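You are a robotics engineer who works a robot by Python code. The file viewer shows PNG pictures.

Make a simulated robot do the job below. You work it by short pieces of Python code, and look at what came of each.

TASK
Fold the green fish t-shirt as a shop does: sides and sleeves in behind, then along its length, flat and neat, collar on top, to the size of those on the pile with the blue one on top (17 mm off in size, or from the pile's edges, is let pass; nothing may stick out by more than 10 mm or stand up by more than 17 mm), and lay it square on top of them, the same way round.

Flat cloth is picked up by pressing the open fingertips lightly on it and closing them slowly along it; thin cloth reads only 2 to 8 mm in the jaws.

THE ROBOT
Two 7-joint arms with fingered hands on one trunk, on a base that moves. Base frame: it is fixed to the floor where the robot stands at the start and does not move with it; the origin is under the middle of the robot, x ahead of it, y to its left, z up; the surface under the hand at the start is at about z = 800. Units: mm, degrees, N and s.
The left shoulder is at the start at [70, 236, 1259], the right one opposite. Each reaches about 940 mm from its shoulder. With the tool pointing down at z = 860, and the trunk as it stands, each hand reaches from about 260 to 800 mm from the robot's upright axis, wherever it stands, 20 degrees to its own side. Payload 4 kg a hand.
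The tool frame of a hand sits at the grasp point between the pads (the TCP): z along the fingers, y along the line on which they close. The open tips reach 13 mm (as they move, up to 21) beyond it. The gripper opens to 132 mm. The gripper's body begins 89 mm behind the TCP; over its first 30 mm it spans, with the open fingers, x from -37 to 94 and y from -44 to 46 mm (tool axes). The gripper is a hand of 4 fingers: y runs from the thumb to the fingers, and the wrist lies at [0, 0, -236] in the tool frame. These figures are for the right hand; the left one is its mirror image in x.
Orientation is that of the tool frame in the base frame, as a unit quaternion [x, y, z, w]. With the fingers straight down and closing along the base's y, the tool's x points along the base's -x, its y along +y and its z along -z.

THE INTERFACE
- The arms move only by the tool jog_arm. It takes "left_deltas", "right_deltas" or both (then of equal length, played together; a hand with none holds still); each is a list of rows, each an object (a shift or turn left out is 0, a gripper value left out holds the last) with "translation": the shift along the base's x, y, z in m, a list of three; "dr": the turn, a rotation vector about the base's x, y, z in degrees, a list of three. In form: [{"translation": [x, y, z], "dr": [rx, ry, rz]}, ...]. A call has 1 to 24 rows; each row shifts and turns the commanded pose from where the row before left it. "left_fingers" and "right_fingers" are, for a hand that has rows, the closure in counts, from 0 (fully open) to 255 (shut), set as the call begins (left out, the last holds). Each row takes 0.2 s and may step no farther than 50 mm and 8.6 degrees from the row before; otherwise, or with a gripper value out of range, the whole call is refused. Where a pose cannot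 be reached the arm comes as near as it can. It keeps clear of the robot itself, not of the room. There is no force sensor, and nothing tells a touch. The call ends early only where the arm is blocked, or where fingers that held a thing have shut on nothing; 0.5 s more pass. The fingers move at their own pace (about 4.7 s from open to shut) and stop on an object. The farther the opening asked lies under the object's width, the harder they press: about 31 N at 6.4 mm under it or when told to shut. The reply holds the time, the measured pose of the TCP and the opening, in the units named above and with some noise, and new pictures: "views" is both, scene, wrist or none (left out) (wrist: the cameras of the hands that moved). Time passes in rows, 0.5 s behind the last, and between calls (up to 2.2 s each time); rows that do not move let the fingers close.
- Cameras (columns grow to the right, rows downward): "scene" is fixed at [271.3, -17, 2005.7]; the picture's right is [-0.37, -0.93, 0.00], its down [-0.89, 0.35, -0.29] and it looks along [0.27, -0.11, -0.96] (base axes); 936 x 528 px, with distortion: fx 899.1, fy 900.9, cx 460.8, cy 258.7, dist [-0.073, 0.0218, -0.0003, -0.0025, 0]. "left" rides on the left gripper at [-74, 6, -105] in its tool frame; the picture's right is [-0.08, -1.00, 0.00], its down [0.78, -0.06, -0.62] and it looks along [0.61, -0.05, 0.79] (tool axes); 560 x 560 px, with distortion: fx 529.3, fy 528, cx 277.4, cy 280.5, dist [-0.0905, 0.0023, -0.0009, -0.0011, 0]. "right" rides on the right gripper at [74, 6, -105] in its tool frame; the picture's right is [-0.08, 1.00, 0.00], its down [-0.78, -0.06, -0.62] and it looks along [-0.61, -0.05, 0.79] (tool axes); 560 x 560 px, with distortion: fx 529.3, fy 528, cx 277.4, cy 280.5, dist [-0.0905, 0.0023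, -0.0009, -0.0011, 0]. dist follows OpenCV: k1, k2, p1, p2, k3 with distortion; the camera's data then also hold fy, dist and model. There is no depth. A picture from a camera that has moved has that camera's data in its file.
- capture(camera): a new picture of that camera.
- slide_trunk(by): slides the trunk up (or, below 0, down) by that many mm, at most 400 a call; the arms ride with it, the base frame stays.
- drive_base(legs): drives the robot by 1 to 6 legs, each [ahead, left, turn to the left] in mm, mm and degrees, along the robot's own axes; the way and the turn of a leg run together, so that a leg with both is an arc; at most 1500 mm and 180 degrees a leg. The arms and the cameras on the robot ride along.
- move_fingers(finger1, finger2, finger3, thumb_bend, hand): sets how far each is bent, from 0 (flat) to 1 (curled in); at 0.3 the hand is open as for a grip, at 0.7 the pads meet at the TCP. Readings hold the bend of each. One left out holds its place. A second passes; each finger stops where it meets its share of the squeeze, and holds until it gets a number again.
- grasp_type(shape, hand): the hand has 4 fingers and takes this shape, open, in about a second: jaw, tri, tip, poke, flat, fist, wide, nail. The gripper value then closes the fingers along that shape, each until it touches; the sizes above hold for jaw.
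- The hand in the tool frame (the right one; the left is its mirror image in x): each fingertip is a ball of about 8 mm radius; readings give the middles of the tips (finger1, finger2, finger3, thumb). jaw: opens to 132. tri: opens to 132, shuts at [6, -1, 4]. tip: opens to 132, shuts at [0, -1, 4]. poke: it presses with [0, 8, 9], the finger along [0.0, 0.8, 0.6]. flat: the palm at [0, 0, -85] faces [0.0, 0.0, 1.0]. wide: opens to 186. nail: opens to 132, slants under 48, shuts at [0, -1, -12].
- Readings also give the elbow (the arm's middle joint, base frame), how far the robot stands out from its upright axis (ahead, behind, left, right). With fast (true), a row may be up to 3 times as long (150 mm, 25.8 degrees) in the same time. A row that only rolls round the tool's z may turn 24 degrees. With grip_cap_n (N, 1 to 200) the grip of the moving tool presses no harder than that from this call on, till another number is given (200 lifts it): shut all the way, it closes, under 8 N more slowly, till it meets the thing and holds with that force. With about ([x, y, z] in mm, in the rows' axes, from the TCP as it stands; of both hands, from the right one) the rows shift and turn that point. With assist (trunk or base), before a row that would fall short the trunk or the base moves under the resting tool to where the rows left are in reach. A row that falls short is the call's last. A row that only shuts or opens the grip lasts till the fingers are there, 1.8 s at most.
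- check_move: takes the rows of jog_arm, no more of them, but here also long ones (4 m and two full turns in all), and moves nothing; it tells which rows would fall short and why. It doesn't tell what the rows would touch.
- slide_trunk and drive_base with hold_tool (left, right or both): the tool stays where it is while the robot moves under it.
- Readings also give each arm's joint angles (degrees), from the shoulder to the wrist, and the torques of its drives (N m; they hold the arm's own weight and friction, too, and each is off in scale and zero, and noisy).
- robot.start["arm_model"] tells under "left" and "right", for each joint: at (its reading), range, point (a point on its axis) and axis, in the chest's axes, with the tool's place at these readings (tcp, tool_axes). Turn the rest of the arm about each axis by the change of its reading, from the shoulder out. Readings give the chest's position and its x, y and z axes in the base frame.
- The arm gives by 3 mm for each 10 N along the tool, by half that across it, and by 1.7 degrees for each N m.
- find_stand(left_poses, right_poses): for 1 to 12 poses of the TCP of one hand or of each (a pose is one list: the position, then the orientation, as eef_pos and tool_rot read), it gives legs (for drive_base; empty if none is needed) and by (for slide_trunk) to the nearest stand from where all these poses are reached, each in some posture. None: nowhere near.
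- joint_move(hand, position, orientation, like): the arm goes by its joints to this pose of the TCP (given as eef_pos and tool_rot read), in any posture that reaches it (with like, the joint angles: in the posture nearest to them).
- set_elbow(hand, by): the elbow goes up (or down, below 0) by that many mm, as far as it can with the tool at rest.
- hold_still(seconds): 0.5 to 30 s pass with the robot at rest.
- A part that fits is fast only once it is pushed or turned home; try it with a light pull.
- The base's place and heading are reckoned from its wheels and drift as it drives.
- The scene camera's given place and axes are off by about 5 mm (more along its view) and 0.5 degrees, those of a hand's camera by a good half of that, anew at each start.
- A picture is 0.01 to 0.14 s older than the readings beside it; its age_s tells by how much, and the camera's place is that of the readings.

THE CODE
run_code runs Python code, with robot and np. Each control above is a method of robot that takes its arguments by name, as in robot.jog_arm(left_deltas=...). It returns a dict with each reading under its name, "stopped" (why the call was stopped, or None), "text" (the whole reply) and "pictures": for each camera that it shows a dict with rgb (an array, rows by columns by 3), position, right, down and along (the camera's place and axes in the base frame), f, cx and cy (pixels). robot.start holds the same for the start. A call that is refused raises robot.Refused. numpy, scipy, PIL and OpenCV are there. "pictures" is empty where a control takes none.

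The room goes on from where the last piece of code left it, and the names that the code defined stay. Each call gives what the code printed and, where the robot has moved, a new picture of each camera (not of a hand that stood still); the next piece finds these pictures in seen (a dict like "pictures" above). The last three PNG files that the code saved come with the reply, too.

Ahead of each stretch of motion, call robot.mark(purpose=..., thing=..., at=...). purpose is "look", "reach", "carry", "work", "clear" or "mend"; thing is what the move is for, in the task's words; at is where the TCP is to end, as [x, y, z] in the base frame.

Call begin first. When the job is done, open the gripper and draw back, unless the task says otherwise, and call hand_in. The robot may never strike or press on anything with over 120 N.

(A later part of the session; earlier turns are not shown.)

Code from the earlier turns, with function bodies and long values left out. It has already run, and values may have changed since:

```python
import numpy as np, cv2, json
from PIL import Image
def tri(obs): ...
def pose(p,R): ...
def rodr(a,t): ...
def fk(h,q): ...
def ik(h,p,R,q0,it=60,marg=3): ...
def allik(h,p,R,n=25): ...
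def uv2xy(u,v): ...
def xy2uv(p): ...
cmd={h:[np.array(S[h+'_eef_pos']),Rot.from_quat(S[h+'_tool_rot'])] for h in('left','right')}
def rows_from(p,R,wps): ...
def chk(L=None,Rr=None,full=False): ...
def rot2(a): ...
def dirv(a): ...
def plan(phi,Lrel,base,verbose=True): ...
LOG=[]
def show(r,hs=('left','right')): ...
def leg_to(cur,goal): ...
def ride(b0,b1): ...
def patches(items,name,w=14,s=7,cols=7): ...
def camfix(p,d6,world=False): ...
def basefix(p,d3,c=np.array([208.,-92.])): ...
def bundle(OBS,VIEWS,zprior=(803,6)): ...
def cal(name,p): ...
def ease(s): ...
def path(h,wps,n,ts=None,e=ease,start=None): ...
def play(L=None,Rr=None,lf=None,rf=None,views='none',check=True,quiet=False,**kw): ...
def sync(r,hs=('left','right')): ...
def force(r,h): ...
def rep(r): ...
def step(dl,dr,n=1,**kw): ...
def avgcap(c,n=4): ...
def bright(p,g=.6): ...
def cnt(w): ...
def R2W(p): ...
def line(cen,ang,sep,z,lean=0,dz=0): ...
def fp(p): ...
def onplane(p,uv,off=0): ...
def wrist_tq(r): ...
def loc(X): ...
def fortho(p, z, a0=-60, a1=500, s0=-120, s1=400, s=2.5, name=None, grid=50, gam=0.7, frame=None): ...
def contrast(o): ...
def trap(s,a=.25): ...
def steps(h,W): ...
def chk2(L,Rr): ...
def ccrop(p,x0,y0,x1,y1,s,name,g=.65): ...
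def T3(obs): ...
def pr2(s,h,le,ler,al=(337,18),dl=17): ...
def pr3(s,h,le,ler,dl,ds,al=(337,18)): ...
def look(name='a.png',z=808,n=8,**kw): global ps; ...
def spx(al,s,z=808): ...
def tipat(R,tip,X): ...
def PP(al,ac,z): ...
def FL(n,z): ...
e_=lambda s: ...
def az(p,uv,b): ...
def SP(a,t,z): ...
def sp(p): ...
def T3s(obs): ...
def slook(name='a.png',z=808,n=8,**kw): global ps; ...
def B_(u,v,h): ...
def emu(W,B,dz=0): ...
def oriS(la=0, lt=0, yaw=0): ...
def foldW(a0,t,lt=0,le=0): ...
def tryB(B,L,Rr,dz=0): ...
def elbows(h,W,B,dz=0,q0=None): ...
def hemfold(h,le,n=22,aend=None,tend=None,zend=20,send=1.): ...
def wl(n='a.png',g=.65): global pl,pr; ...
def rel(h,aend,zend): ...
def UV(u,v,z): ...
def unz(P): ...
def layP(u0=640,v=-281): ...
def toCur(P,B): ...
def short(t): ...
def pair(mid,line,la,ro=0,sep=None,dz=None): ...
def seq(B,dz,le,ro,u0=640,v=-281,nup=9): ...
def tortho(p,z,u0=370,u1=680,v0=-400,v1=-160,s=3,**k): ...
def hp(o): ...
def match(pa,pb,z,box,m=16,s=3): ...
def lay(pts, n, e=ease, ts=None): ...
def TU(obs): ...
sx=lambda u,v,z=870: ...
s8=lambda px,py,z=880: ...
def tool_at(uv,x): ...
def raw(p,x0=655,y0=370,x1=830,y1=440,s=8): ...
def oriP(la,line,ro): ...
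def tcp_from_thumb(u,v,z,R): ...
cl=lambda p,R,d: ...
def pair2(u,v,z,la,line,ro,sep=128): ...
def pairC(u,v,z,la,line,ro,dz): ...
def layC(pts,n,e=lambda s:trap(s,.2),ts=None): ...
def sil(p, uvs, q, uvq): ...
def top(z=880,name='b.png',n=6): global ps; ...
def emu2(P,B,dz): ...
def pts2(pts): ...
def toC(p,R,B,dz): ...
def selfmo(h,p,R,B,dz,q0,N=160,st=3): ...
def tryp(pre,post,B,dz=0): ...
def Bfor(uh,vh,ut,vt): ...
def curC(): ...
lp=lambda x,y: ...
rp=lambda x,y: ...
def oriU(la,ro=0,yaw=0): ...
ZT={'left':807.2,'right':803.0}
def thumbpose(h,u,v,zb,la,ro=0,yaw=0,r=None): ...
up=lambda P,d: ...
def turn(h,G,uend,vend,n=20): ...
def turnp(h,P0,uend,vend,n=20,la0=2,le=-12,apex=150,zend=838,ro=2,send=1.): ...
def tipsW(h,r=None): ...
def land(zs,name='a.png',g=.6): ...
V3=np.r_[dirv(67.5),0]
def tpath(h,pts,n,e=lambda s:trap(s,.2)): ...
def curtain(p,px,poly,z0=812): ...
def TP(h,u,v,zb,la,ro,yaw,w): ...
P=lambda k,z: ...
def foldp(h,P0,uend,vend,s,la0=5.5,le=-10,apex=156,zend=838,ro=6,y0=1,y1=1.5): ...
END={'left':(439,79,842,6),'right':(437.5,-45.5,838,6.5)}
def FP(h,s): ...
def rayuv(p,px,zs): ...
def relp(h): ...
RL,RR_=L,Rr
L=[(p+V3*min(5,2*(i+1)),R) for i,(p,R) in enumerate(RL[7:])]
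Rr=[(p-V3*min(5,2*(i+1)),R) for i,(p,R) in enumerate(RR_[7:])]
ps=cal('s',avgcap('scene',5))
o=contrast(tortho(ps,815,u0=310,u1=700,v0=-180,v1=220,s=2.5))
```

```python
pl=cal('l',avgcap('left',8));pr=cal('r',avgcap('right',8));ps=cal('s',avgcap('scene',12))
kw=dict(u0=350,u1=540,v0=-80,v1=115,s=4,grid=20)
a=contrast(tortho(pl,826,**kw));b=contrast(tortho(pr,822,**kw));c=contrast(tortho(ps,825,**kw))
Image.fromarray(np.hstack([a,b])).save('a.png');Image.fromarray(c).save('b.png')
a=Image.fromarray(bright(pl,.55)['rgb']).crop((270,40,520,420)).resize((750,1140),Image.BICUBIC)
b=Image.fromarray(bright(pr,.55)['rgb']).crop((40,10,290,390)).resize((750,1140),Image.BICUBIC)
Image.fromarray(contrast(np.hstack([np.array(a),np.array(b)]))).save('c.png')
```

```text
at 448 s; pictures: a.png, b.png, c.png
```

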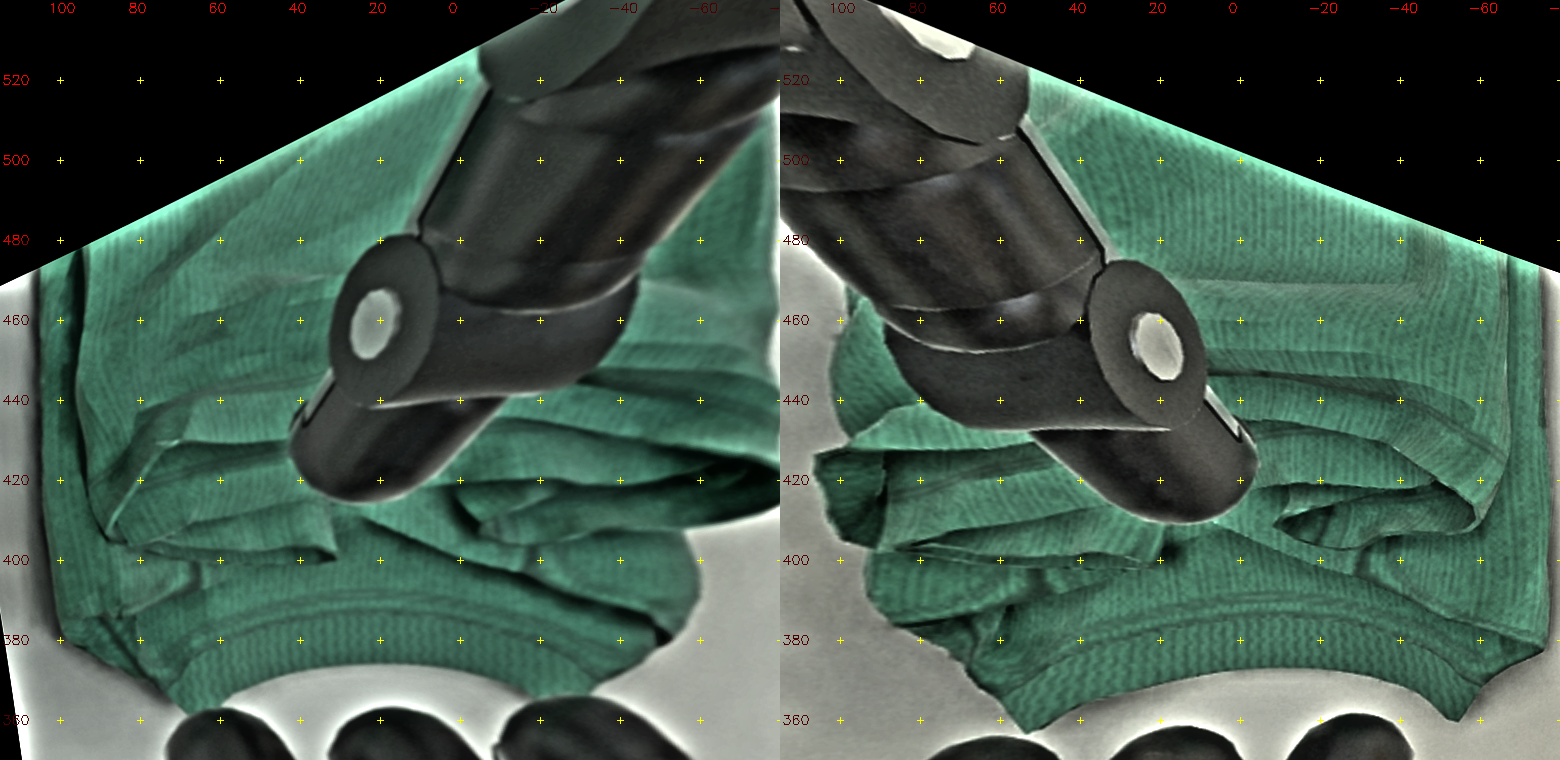

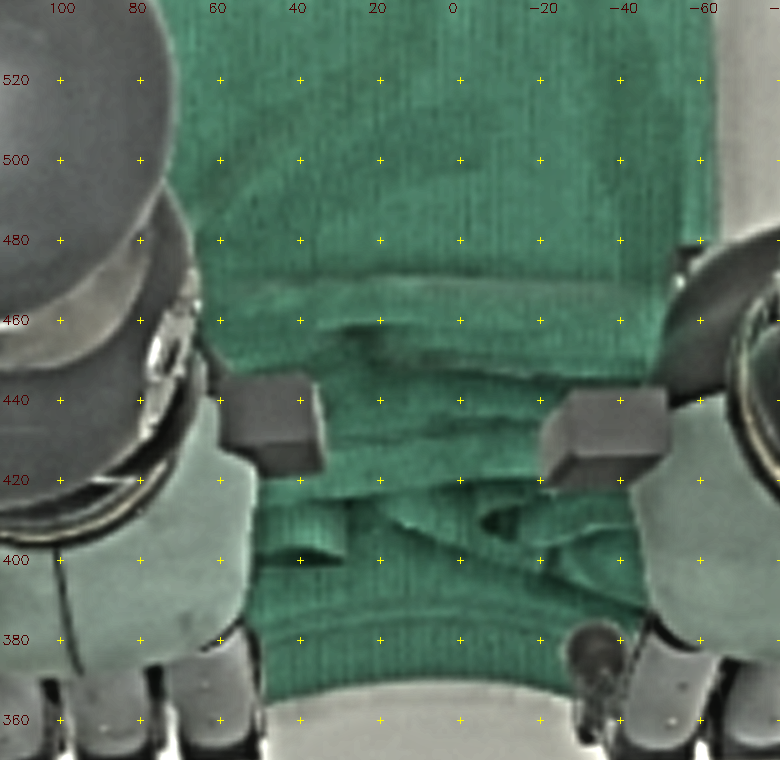

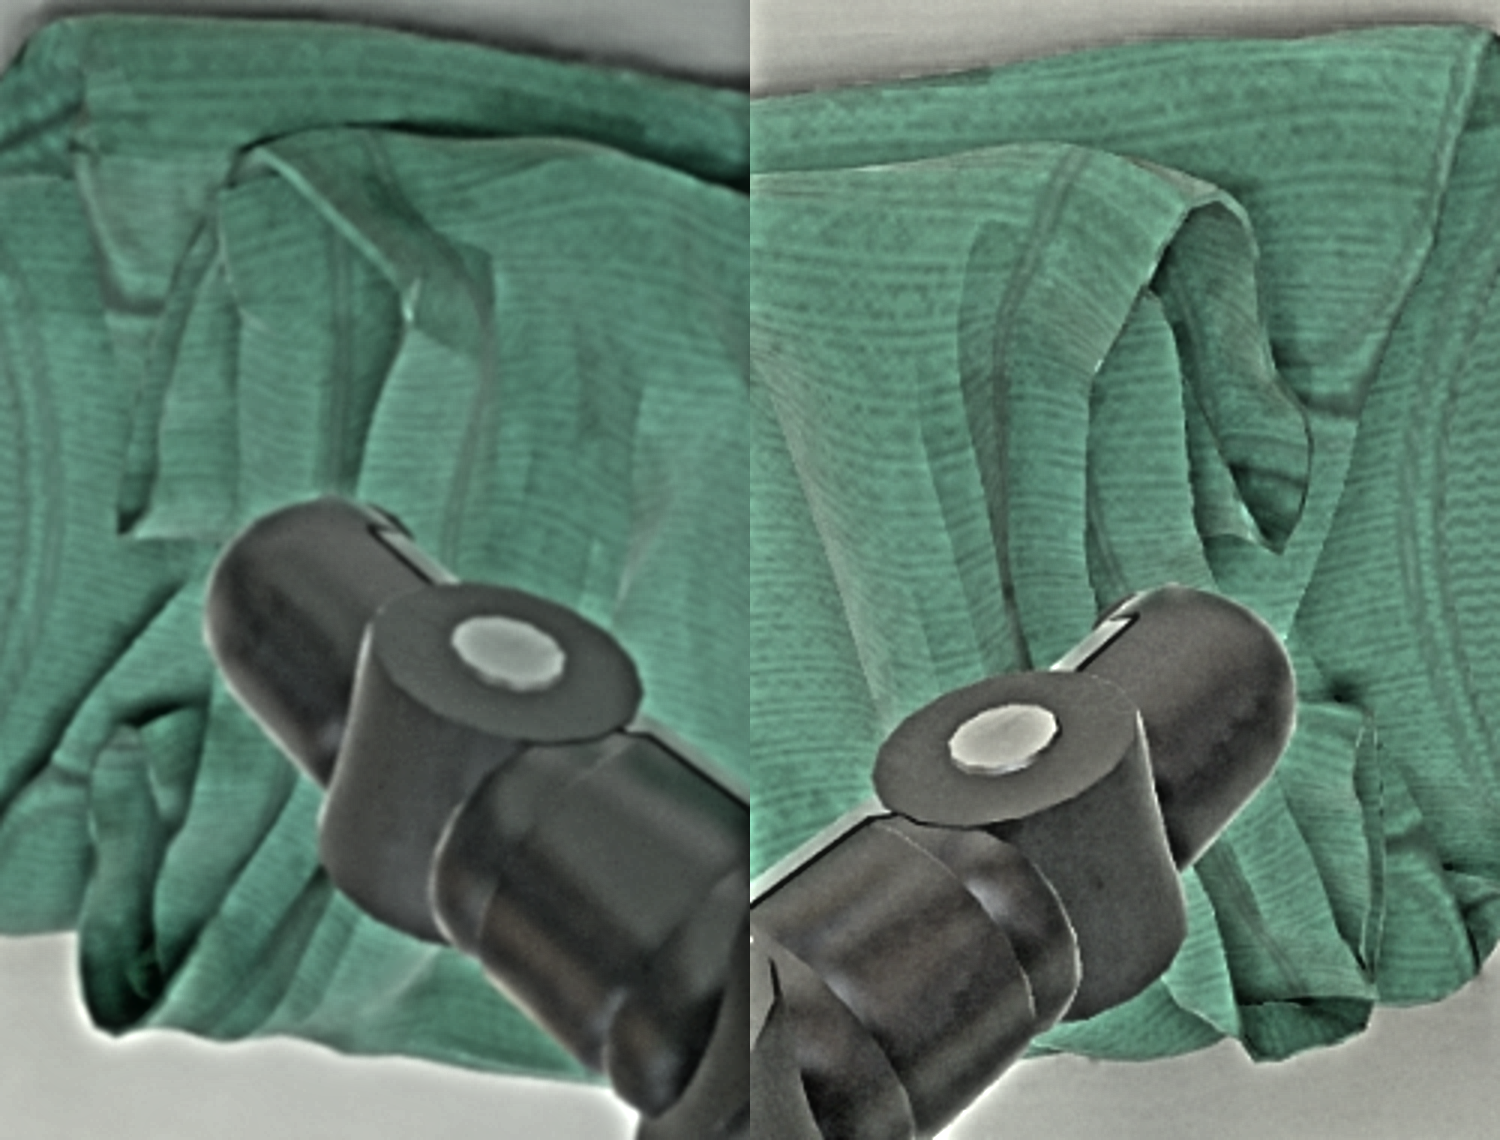

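```python
kw=dict(u0=290,u1=450,v0=-110,v1=140,s=3.2,grid=20)
a=contrast(tortho(pl,807.2,**kw));b=contrast(tortho(pr,803,**kw));c=contrast(tortho(ps,804,**kw))
Image.fromarray(np.vstack([np.hstack([a,b]),np.hstack([c,c*0])])).save('a.png')
r=LOG[-1];print({k:r[k] for k in r if 'stands' in k or 'bend' in k or 'out' in k})
print(r['text'][:2500])
```

```text
{'left_bend': [0.62, 0.61, 0.62, 0.61], 'right_bend': [0.62, 0.61, 0.62, 0.61], "left joints allow a turn about the tool's z of": [190.0, -150.0], "right joints allow a turn about the tool's z of": [150.0, -190.0], 'stands out': [480.0, 290.0, 440.0, 410.0]}
t: 448.1
left_eef_pos: [390.4, -72.1, 909.2]
left_tool_rot: [-0.577, 0.814, 0.007, -0.066]
left_gripper_width: 28.2
left_shape: jaw
left_bend: [0.62, 0.61, 0.62, 0.61]
left_fingertips: [[-23.0, 22.5, 4.6], [-0.2, 23.0, 4.8], [22.8, 23.2, 4.3], [0.0, -24.1, 3.0]]
left_joint angles: [96.6, 25.6, -113.8, 140.3, -64.5, -9.9, 23.5]
left_joint torques: [16.46, 0.56, 6.74, 1.98, 0.17, 0.1, 0.0]
left_elbow: [608.9, 140.0, 1313.0]
right_eef_pos: [338.6, -195.0, 904.8]
right_tool_rot: [-0.571, 0.817, 0.072, 0.022]
right_gripper_width: 28.6
right_shape: jaw
right_bend: [0.62, 0.61, 0.62, 0.61]
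right_fingertips: [[22.9, 22.0, 5.1], [0.4, 21.8, 5.8], [-23.0, 21.5, 4.7], [-0.1, -23.4, 3.4]]
right_joint angles: [94.2, 21.9, -111.5, 137.0, -65.1, -9.1, 18.5]
right_joint torques: [11.96, 1.39, 7.78, -0.54, 0.59, -0.04, -0.44]
right_elbow: [347.1, -506.9, 1301.1]
left joints allow a turn about the tool's z of: [190.0, -150.0]
right joints allow a turn about the tool's z of: [150.0, -190.0]
trunk travel left (down, up): [-767.0, 173.0]
robot x, y, heading: [102.7, -40.5, -22.7]
stands out: [480.0, 290.0, 440.0, 410.0]
chest position: [109.4, -41.2, 1287.8]
chest axes: [[0.9224, -0.3863, -0.0033], [0.3863, 0.9224, -0.0002], [0.0031, -0.0011, 1.0]]
at 448 s; pictures: a.png
```

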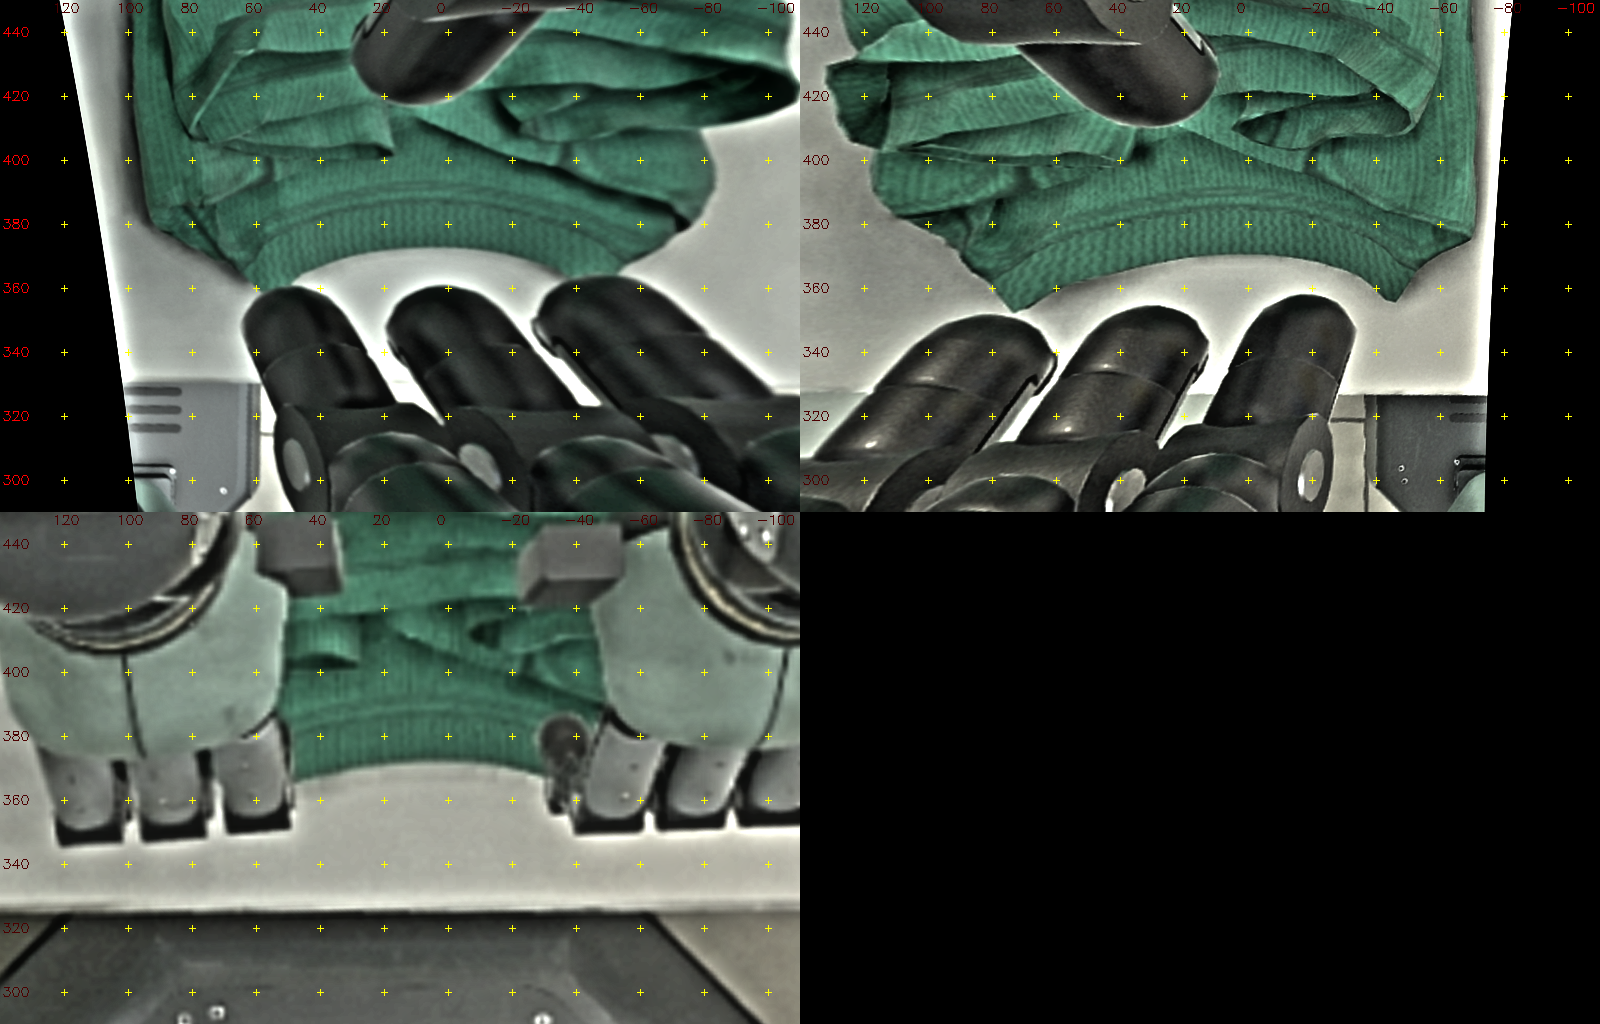

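```python
VT={'left':78.,'right':-46.};UT={'left':440.,'right':443.};RO={'left':5.5,'right':-5.5}
def TPh(h,du,zb,la,w,yaw=1.5): return TP(h,UT[h]+du,VT[h],zb,la,RO[h],yaw,w)
def test(h): return [TPh(h,0,40,3,86),TPh(h,0,8,2,86),TPh(h,-25,8,0,86),TPh(h,-52,8,-21,86),TPh(h,-66,8,-21,56),TPh(h,-88,8,-3,6),TPh(h,-40,150,0,6),TPh(h,-30,300,5,6)]
for ub in(-10,-40,-70):
    B=B_(ub,2,-0.2)
    for dz in (0,):
        print('base',ub,dz,short(chk2(emu(test('left'),B,dz),emu(test('right'),B,dz)))[:700])
    for h in cmd:
        for e in elbows(h,test(h),B): print('   ',h,e)
```

```text
base -10 0 every row is in reach
    left ([385.0, 368.0], 1276, 0, [95.0, 26.0, -113.0, 118.0, -64.0, -3.0, 3.0])
    left ([386.0, 367.0], 1246, 0, [90.0, 26.0, -113.0, 116.0, -63.0, -8.0, 0.0])
    left ([384.0, 369.0], 1239, 0, [89.0, 27.0, -113.0, 121.0, -64.0, -14.0, 5.0])
    left ([399.0, 311.0], 1212, 0, [85.0, 16.0, -123.0, 132.0, -70.0, -48.0, 26.0])
    left ([401.0, 308.0], 1221, 0, [86.0, 16.0, -124.0, 133.0, -70.0, -47.0, 28.0])
    left ([386.0, 365.0], 1238, 0, [89.0, 26.0, -115.0, 127.0, -65.0, -20.0, 10.0])
    left ([363.0, 380.0], 1361, 0, [110.0, 29.0, -109.0, 127.0, -67.0, 8.0, 11.0])
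    left ([305.0, 379.0], 1465, 0, [132.0, 28.0, -108.0, 119.0, -68.0, 38.0, 7.0])
    right ([390.0, -341.0], 1272, 0, [94.0, 23.0, -113.0, 115.0, -64.0, -2.0, -3.0])
    right ([390.0, -339.0], 1243, 0, [89.0, 23.0, -113.0, 113.0, -63.0, -7.0, -5.0])
    right ([389.0, -341.0], 1237, 0, [88.0, 23.0, -113.0, 118.0, -64.0, -12.0, -1.0])
    right ([401.0, -280.0], 1214, 0, [85.0, 12.0, -123.0, 129.0, -70.0, -45.0, 22.0])
    right ([403.0, -275.0], 1223, 0, [87.0, 11.0, -123.0, 130.0, -70.0, -44.0, 23.0])
    right ([392.0, -332.0], 1237, 0, [88.0, 21.0, -115.0, 124.0, -64.0, -19.0, 5.0])
    right ([371.0, -348.0], 1360, 0, [109.0, 24.0, -109.0, 124.0, -66.0, 9.0, 6.0])
    right ([314.0, -349.0], 1464, 0, [130.0, 25.0, -107.0, 116.0, -67.0, 38.0, 2.0])
base -40 0 every row is in reach
    left ([356.0, 365.0], 1278, 0, [95.0, 26.0, -113.0, 113.0, -64.0, -0.0, -2.0])
    left ([357.0, 364.0], 1248, 0, [90.0, 26.0, -113.0, 110.0, -63.0, -5.0, -4.0])
    left ([355.0, 369.0], 1241, 0, [89.0, 27.0, -113.0, 116.0, -64.0, -11.0, -0.0])
    left ([360.0, 342.0], 1206, 0, [83.0, 22.0, -119.0, 129.0, -68.0, -46.0, 16.0])
    left ([361.0, 342.0], 1211, 0, [84.0, 22.0, -119.0, 130.0, -68.0, -45.0, 17.0])
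    left ([353.0, 372.0], 1234, 0, [88.0, 27.0, -113.0, 122.0, -65.0, -17.0, 5.0])
    left ([336.0, 378.0], 1357, 0, [110.0, 28.0, -109.0, 121.0, -67.0, 10.0, 6.0])
    left ([281.0, 368.0], 1465, 0, [131.0, 26.0, -111.0, 113.0, -68.0, 38.0, 1.0])
    right ([361.0, -337.0], 1273, 0, [94.0, 22.0, -113.0, 110.0, -64.0, 1.0, -7.0])
    right ([361.0, -336.0], 1245, 0, [89.0, 22.0, -113.0, 107.0, -63.0, -4.0, -10.0])
    right ([359.0, -341.0], 1238, 0, [88.0, 23.0, -112.0, 113.0, -64.0, -10.0, -5.0])
    right ([365.0, -308.0], 1209, 0, [84.0, 17.0, -119.0, 126.0, -68.0, -44.0, 12.0])
    right ([367.0, -306.0], 1214, 0, [85.0, 17.0, -119.0, 126.0, -68.0, -43.0, 13.0])
    right ([360.0, -338.0], 1234, 0, [88.0, 23.0, -113.0, 119.0, -65.0, -16.0, -0.0])
    right ([343.0, -346.0], 1356, 0, [109.0, 24.0, -109.0, 118.0, -67.0, 10.0, 1.0])
    right ([290.0, -338.0], 1464, 0, [130.0, 23.0, -110.0, 110.0, -67.0, 39.0, -3.0])
base -70 0 every row is in reach
    left ([328.0, 358.0], 1278, 0, [95.0, 25.0, -113.0, 107.0, -64.0, 3.0, -6.0])
    left ([329.0, 358.0], 1249, 0, [90.0, 25.0, -113.0, 105.0, -63.0, -2.0, -8.0])
    left ([326.0, 366.0], 1242, 0, [89.0, 26.0, -112.0, 111.0, -64.0, -8.0, -4.0])
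    left ([324.0, 360.0], 1203, 0, [83.0, 25.0, -116.0, 125.0, -65.0, -43.0, 7.0])
    left ([323.0, 362.0], 1204, 0, [83.0, 25.0, -115.0, 126.0, -67.0, -43.0, 8.0])
    left ([322.0, 374.0], 1232, 0, [87.0, 28.0, -111.0, 117.0, -66.0, -15.0, -0.0])
    left ([309.0, 373.0], 1354, 0, [109.0, 27.0, -110.0, 115.0, -68.0, 11.0, 0.0])
    left ([258.0, 354.0], 1464, 0, [131.0, 24.0, -113.0, 107.0, -69.0, 39.0, -4.0])
    right ([333.0, -331.0], 1273, 0, [94.0, 21.0, -113.0, 103.0, -64.0, 3.0, -12.0])
    right ([333.0, -330.0], 1246, 0, [90.0, 21.0, -112.0, 101.0, -63.0, -1.0, -14.0])
    right ([330.0, -338.0], 1240, 0, [88.0, 23.0, -112.0, 108.0, -64.0, -7.0, -10.0])
    right ([330.0, -326.0], 1206, 0, [83.0, 20.0, -116.0, 122.0, -66.0, -41.0, 3.0])
    right ([330.0, -326.0], 1208, 0, [83.0, 20.0, -115.0, 122.0, -67.0, -41.0, 4.0])
    right ([329.0, -341.0], 1231, 0, [87.0, 23.0, -111.0, 114.0, -65.0, -14.0, -5.0])
    right ([316.0, -341.0], 1353, 0, [108.0, 23.0, -109.0, 112.0, -67.0, 12.0, -5.0])
    right ([266.0, -325.0], 1462, 0, [129.0, 20.0, -112.0, 104.0, -68.0, 40.0, -8.0])
at 448 s; pictures: scene
```

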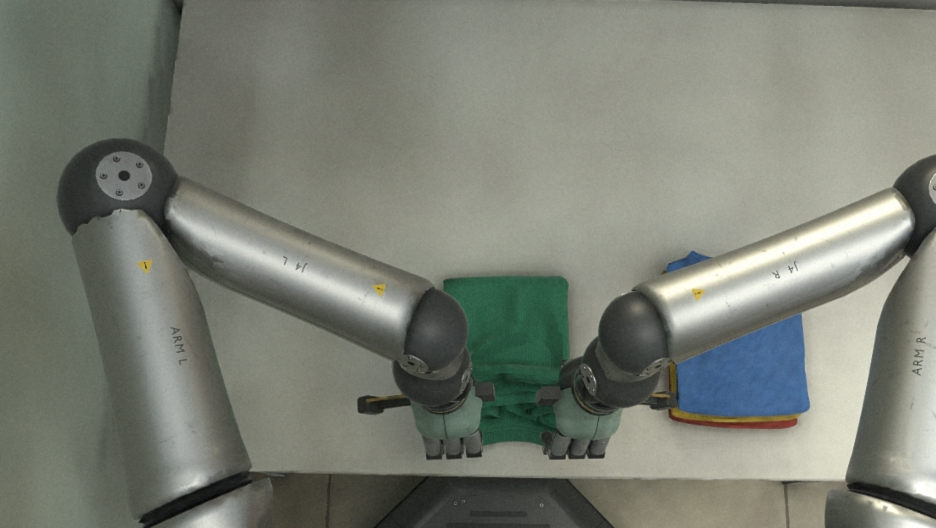

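```python
robot.mark(purpose='reach',thing='green fish t-shirt',at=[float(x) for x in TPh('left',0,8,2,86)[0]])
r=robot.drive_base(legs=[[-150,0,0]],hold_tool='both')
show(r);print(r['text'][-300:])
BASE=np.array(r['robot x, y, heading']);print(xy2uv(BASE[:2]))
wl('a.png')
```

```text
t 451.7 stopped None base [-31.8, 19.5, -22.8] chest [-25.9, 15.5, 1288.5]
  left [393.1, -74.3, 908.4] dcmd [ 2.1 -2.3 -0.8] [-0.   0.   0.1] w 28.2 q [98.9, 27.3, -114.2, 114.3, -62.9, 4.1, -1.2] elbow uv [357. 372.] 1326.1
  right [341.1, -196.3, 904.4] dcmd [ 2.8 -0.7 -0.7] [-0.2  0.2 -0.2] w 28.6 q [97.0, 23.4, -112.3, 111.6, -63.6, 4.4, -5.8] elbow uv [ 361. -345.] 1317.1
.43]
right_elbow: [201.9, -457.1, 1317.1]
trunk travel left (down, up): [-768.0, 172.0]
robot x, y, heading: [-31.8, 19.5, -22.8]
stands out: [500.0, 290.0, 440.0, 420.0]
chest position: [-25.9, 15.5, 1288.5]
chest axes: [[0.9216, -0.3881, -0.0041], [0.3881, 0.9216, -0.0002], [0.0039, -0.0014, 1.0]]
[-36.84169606   5.84631773]
at 452 s; pictures: scene, a.png
```

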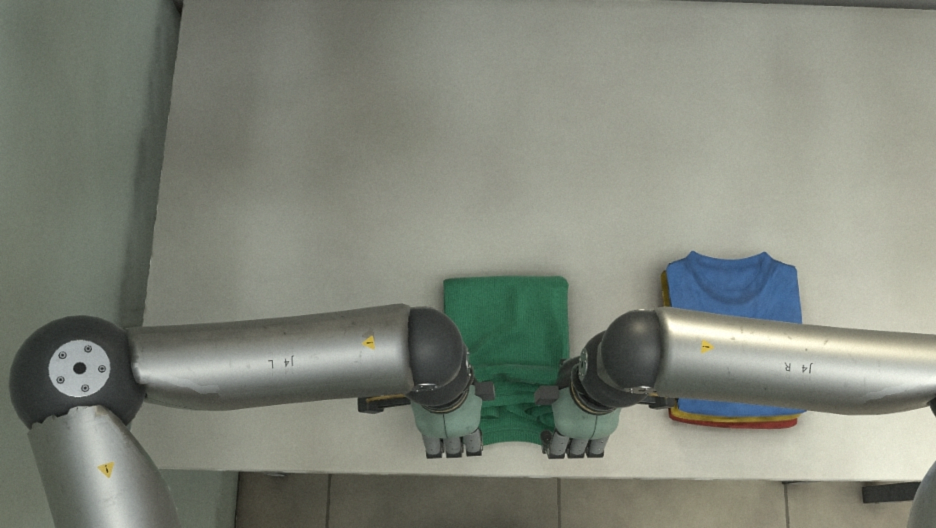

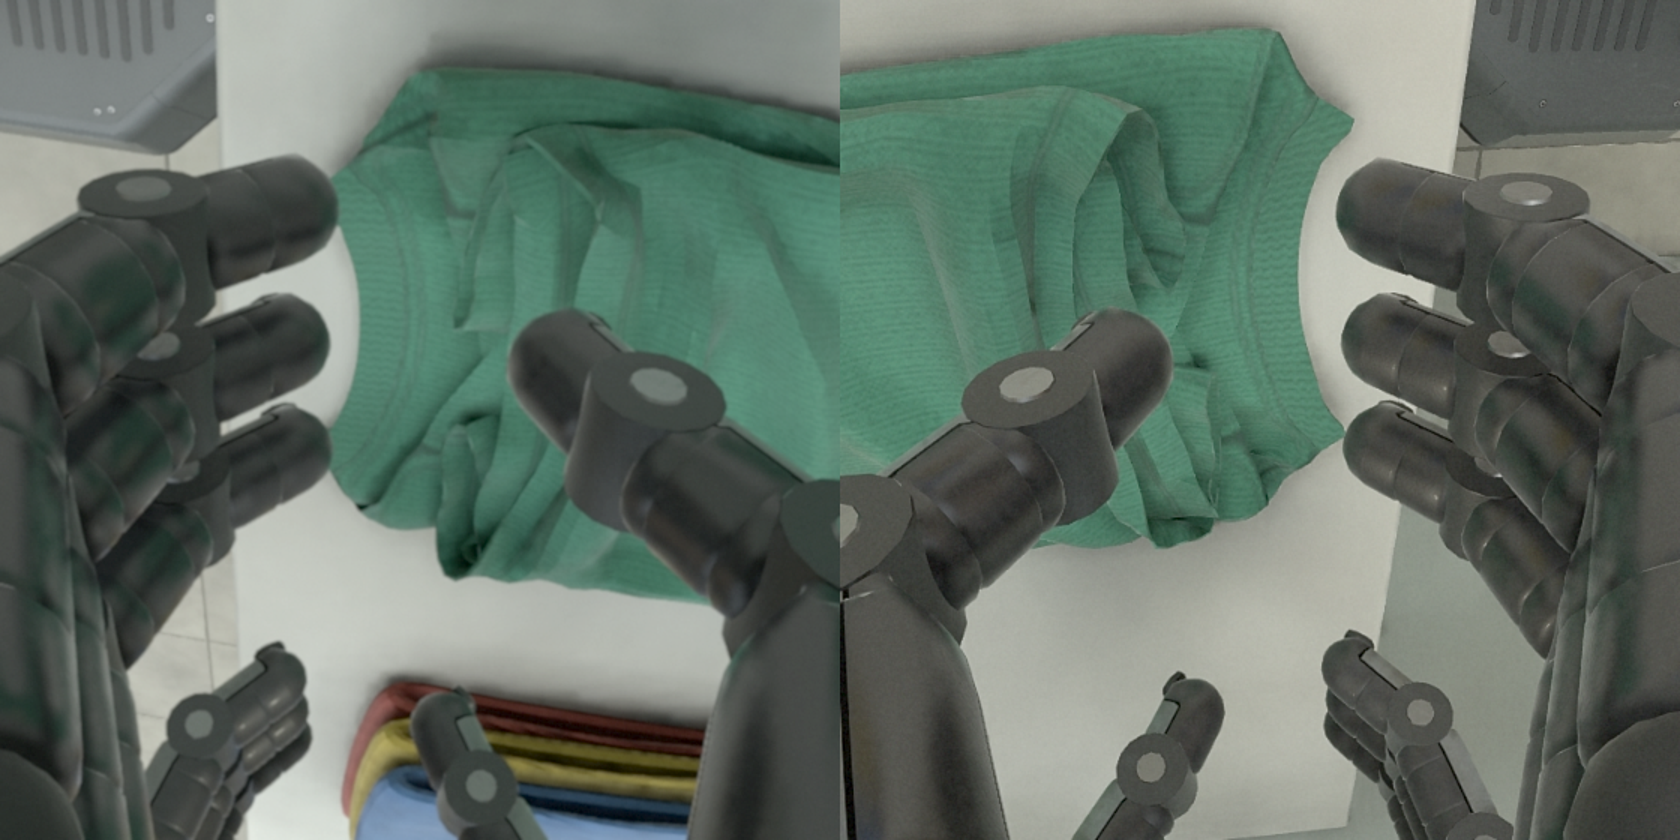

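```python
cmd['left'][0]=np.array(r['left_eef_pos'])-[-0.6,-0.3,-0.3];cmd['right'][0]=np.array(r['right_eef_pos'])-[0.3,0.7,-0.3]
L=path('left',[TPh('left',0,34,3,86)],10);Rr=path('right',[TPh('right',0,34,3,86)],10)
print(steps('left',L),steps('right',Rr))
r=play(L,Rr,lf=cnt(86),rf=cnt(86))
wl('c.png')
kw=dict(u0=300,u1=480,v0=-110,v1=140,s=3.2,grid=20)
def mk(o,h,kw,z):
    for T in tipsW(h):
        u,v=xy2uv(T);cv2.circle(o,(int((kw['v1']-v)*kw['s']),int((kw['u1']-u)*kw['s'])),int(8*kw['s']),(255,0,0),1,cv2.LINE_AA)
    return o
a=mk(contrast(tortho(pl,822,**kw)),'left',kw,0);b=mk(contrast(tortho(pr,818,**kw)),'right',kw,0)
c=mk(contrast(tortho(pl,807.2,**kw)),'left',kw,0);d=mk(contrast(tortho(pr,803,**kw)),'right',kw,0)
Image.fromarray(np.vstack([np.hstack([a,b]),np.hstack([c,d])])).save('a.png')
for h in cmd:
    T=tipsW(h);print(h,[ (xy2uv(t).round(1),round(t[2]-8-ZT[h],1)) for t in T])
```

```text
(8, 0.3) (8, 0.3)
t 454.2 stopped None base [-31.7, 19.5, -22.8] chest [-26.3, 15.5, 1288.5]
  left [386.8, -78.4, 855.9] dcmd [-0.6 -0.4  0. ] [-0.2  0.1 -0. ] w 83.7 q [92.9, 24.9, -116.8, 111.7, -59.7, -3.7, -2.5] elbow uv [364. 359.] 1291.0
  right [342.2, -193.3, 851.4] dcmd [-0.2  1.1 -0.4] [-0.4  0.1 -0.2] w 82.7 q [91.5, 20.6, -115.4, 108.1, -61.0, -2.9, -7.3] elbow uv [ 368. -329.] 1284.1
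left [(array([334.8,  95.5]), 34.5), (array([336.5,  71.3]), 37.8), (array([337.6,  49.9]), 39.3), (array([439.7,  77.7]), 33.9)]
right [(array([340.1, -71.9]), 36.1), (array([340.2, -50.1]), 37.1), (array([339.6, -26.6]), 40.2), (array([441.9, -44.5]), 33.4)]
at 454 s; pictures: scene, right, left, c.png, a.png
```

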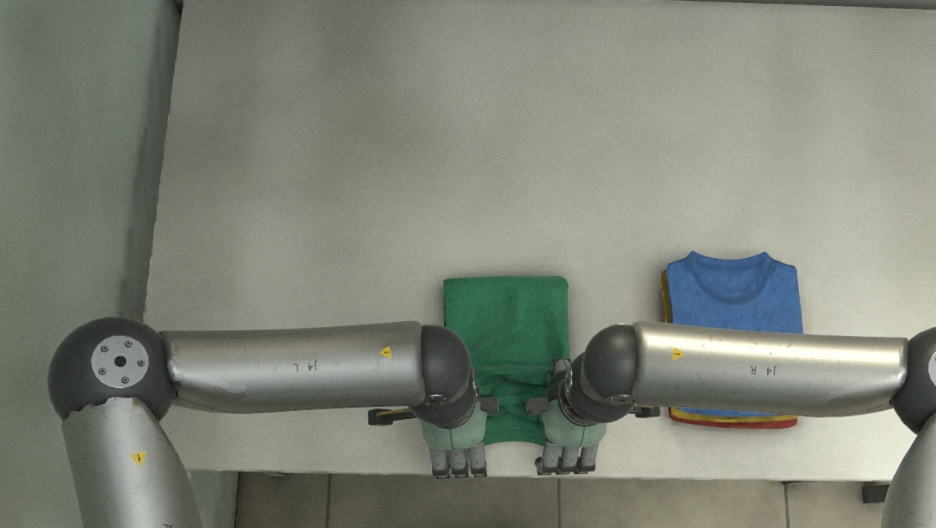

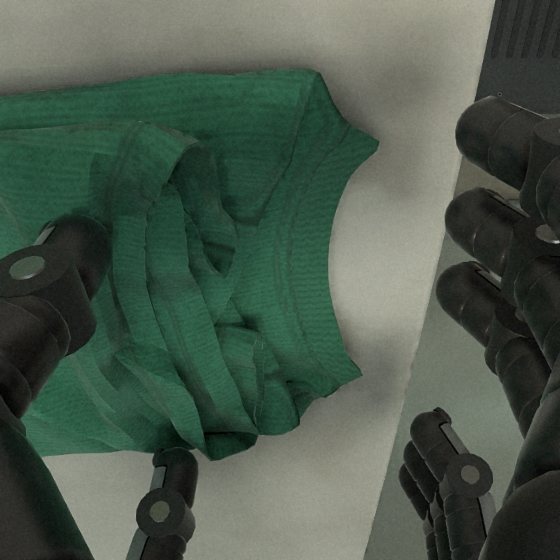

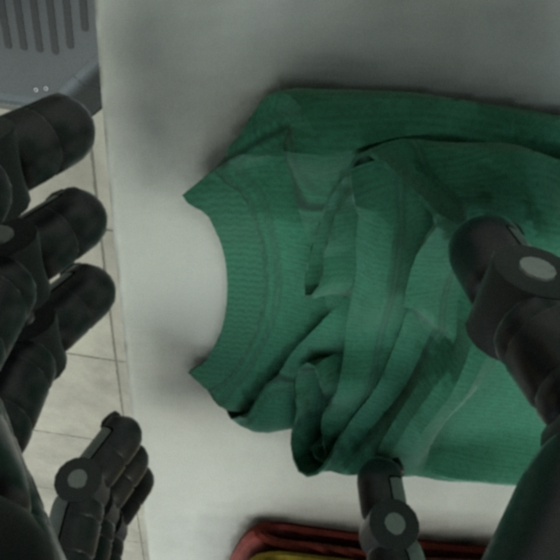

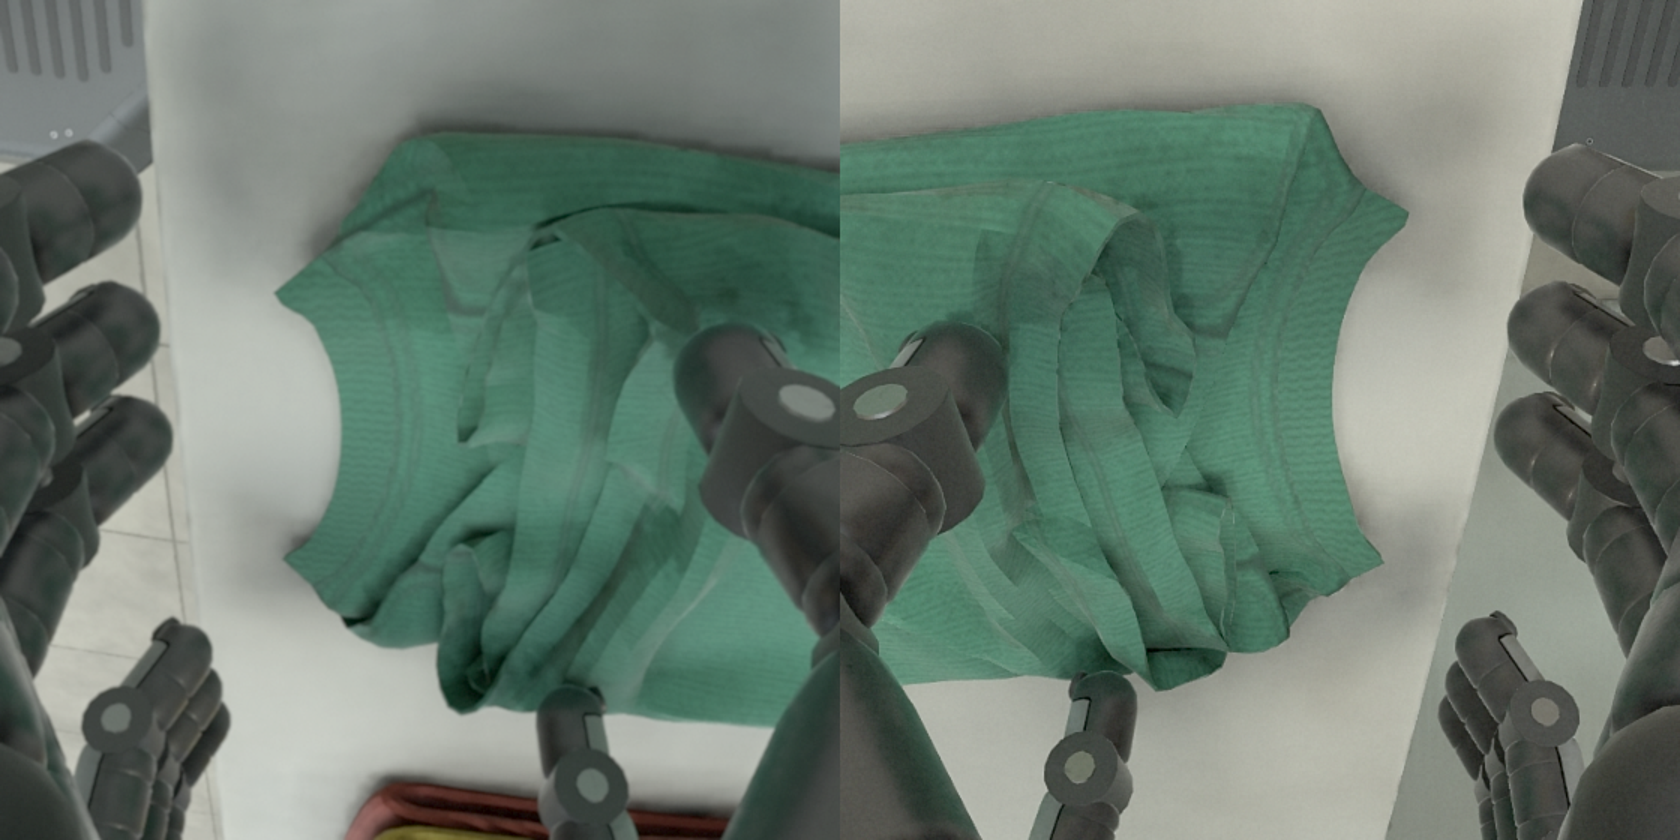

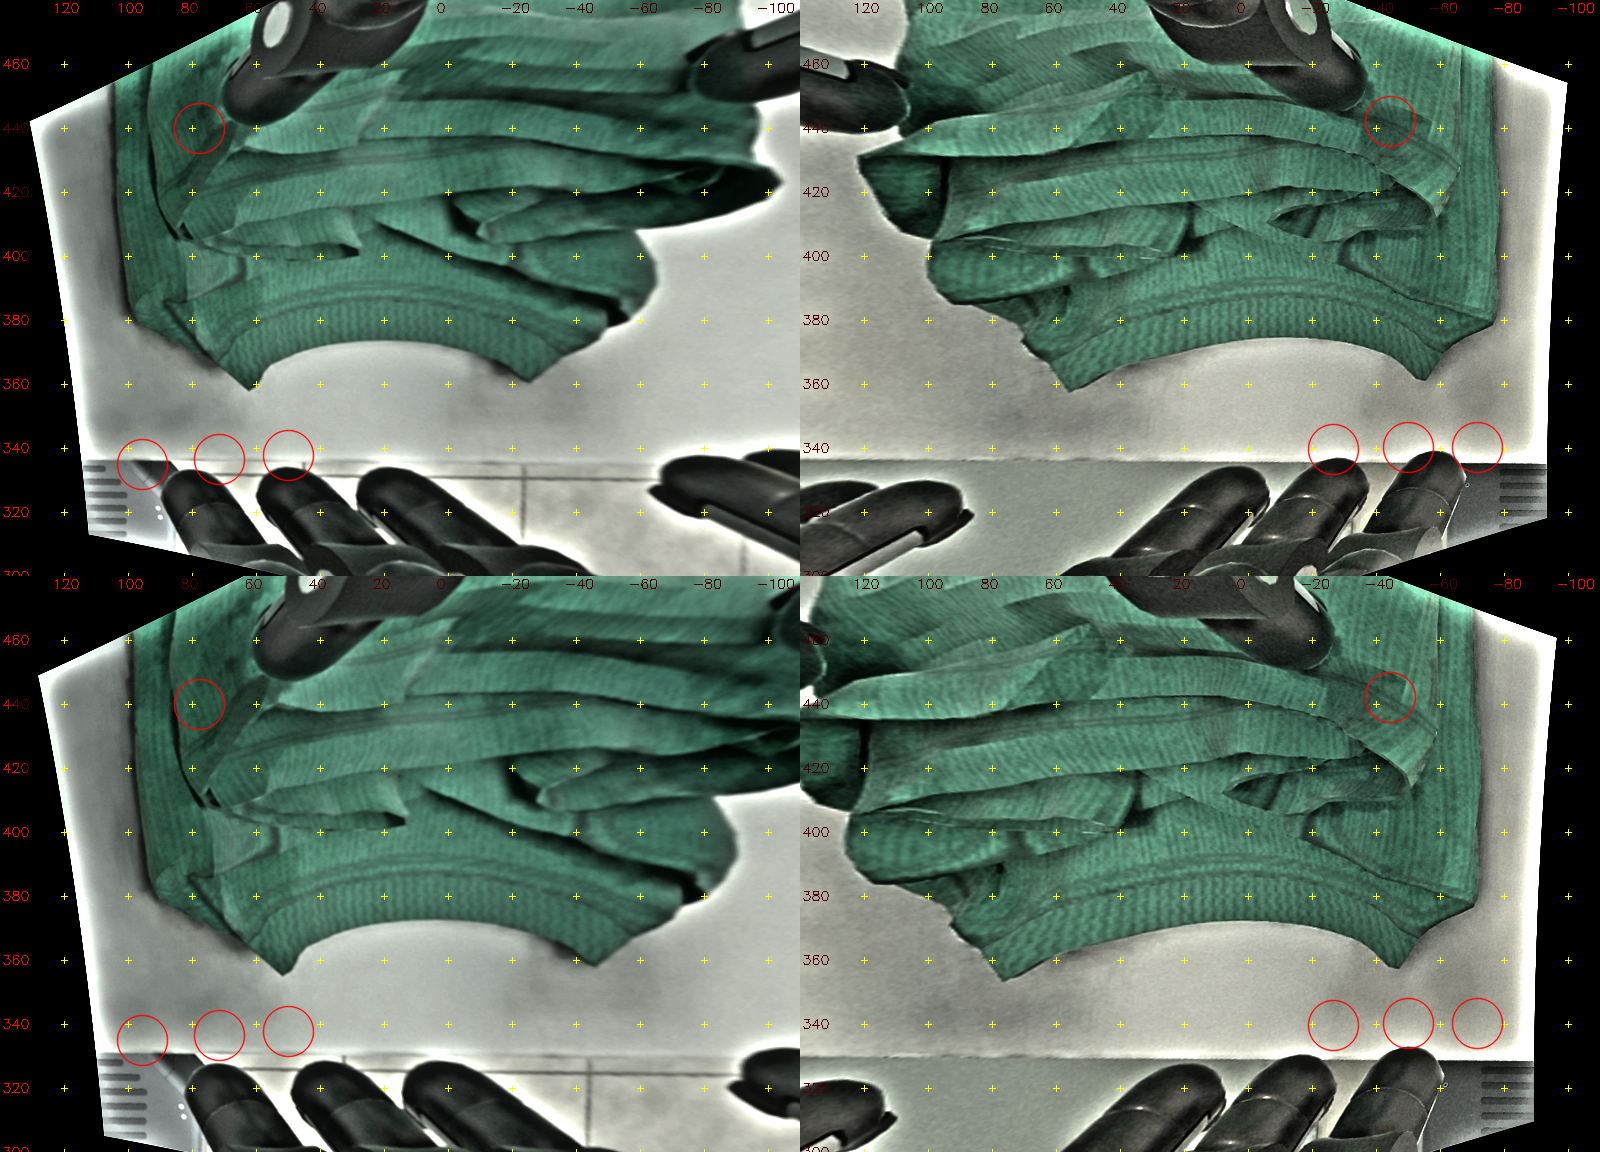

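```python
VT={'left':77.,'right':-48.5};UT={'left':444.,'right':446.5}
r0=r;rep(r0)
L=path('left',[TPh('left',0,22,3,86),TPh('left',0,9,2.5,86)],6);Rr=path('right',[TPh('right',0,22,3,86),TPh('right',0,9,2.5,86)],6)
r=play(L,Rr,check=False);rep(r)
wl('a.png')
for h in cmd:
    T=tipsW(h);print(h,[ (xy2uv(t).round(1),round(t[2]-8-ZT[h],1)) for t in T],r[h+'_fingertips'])
```

```text
l cmd 855.9 dz 0.0 tipz 5.7 w 83.7 tq [19.26  1.24  8.01  0.96  0.29] | r cmd 851.8 dz -0.4 tipz 4.9 w 82.7 tq [15.29  1.24  8.92 -1.71  0.55] |
t 455.6 stopped None base [-31.7, 19.4, -22.8] chest [-26.3, 15.6, 1288.6]
  left [389.7, -80.3, 830.7] dcmd [-0.9  0.1  0.3] [-0.1  0.3 -0. ] w 83.8 q [90.0, 24.0, -118.0, 108.8, -57.9, -5.8, -4.6] elbow uv [366. 353.] 1274.1
  right [344.1, -197.2, 826.8] dcmd [-0.5  0.8  0.5] [-0.5  0.1 -0.2] w 82.7 q [88.9, 20.2, -116.9, 105.6, -59.1, -5.1, -9.6] elbow uv [ 368. -327.] 1268.1
 l cmd 830.4 dz 0.3 tipz 5.7 w 83.8 tq [19.37  1.12  7.67  1.66  0.3 ] | r cmd 826.3 dz 0.5 tipz 4.9 w 82.7 tq [15.8   1.58  8.11 -1.08  0.54] |
left [(array([338.3,  94.9]), 9.1), (array([339.9,  70.6]), 12.3), (array([341. ,  49.3]), 13.7), (array([443.2,  77. ]), 9.0)] [[-23.2, 51.1, 6.7], [1.3, 50.8, 5.8], [22.7, 50.8, 6.4], [0.1, -52.7, 4.0]]
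right [(array([343.4, -74.8]), 11.1), (array([343.4, -53.1]), 12.0), (array([342.8, -29.6]), 15.2), (array([445.3, -47.3]), 9.3)] [[22.5, 50.8, 4.8], [0.8, 49.8, 5.8], [-22.9, 49.5, 4.8], [-0.4, -52.2, 4.4]]
at 456 s; pictures: scene, right, left, a.png
```

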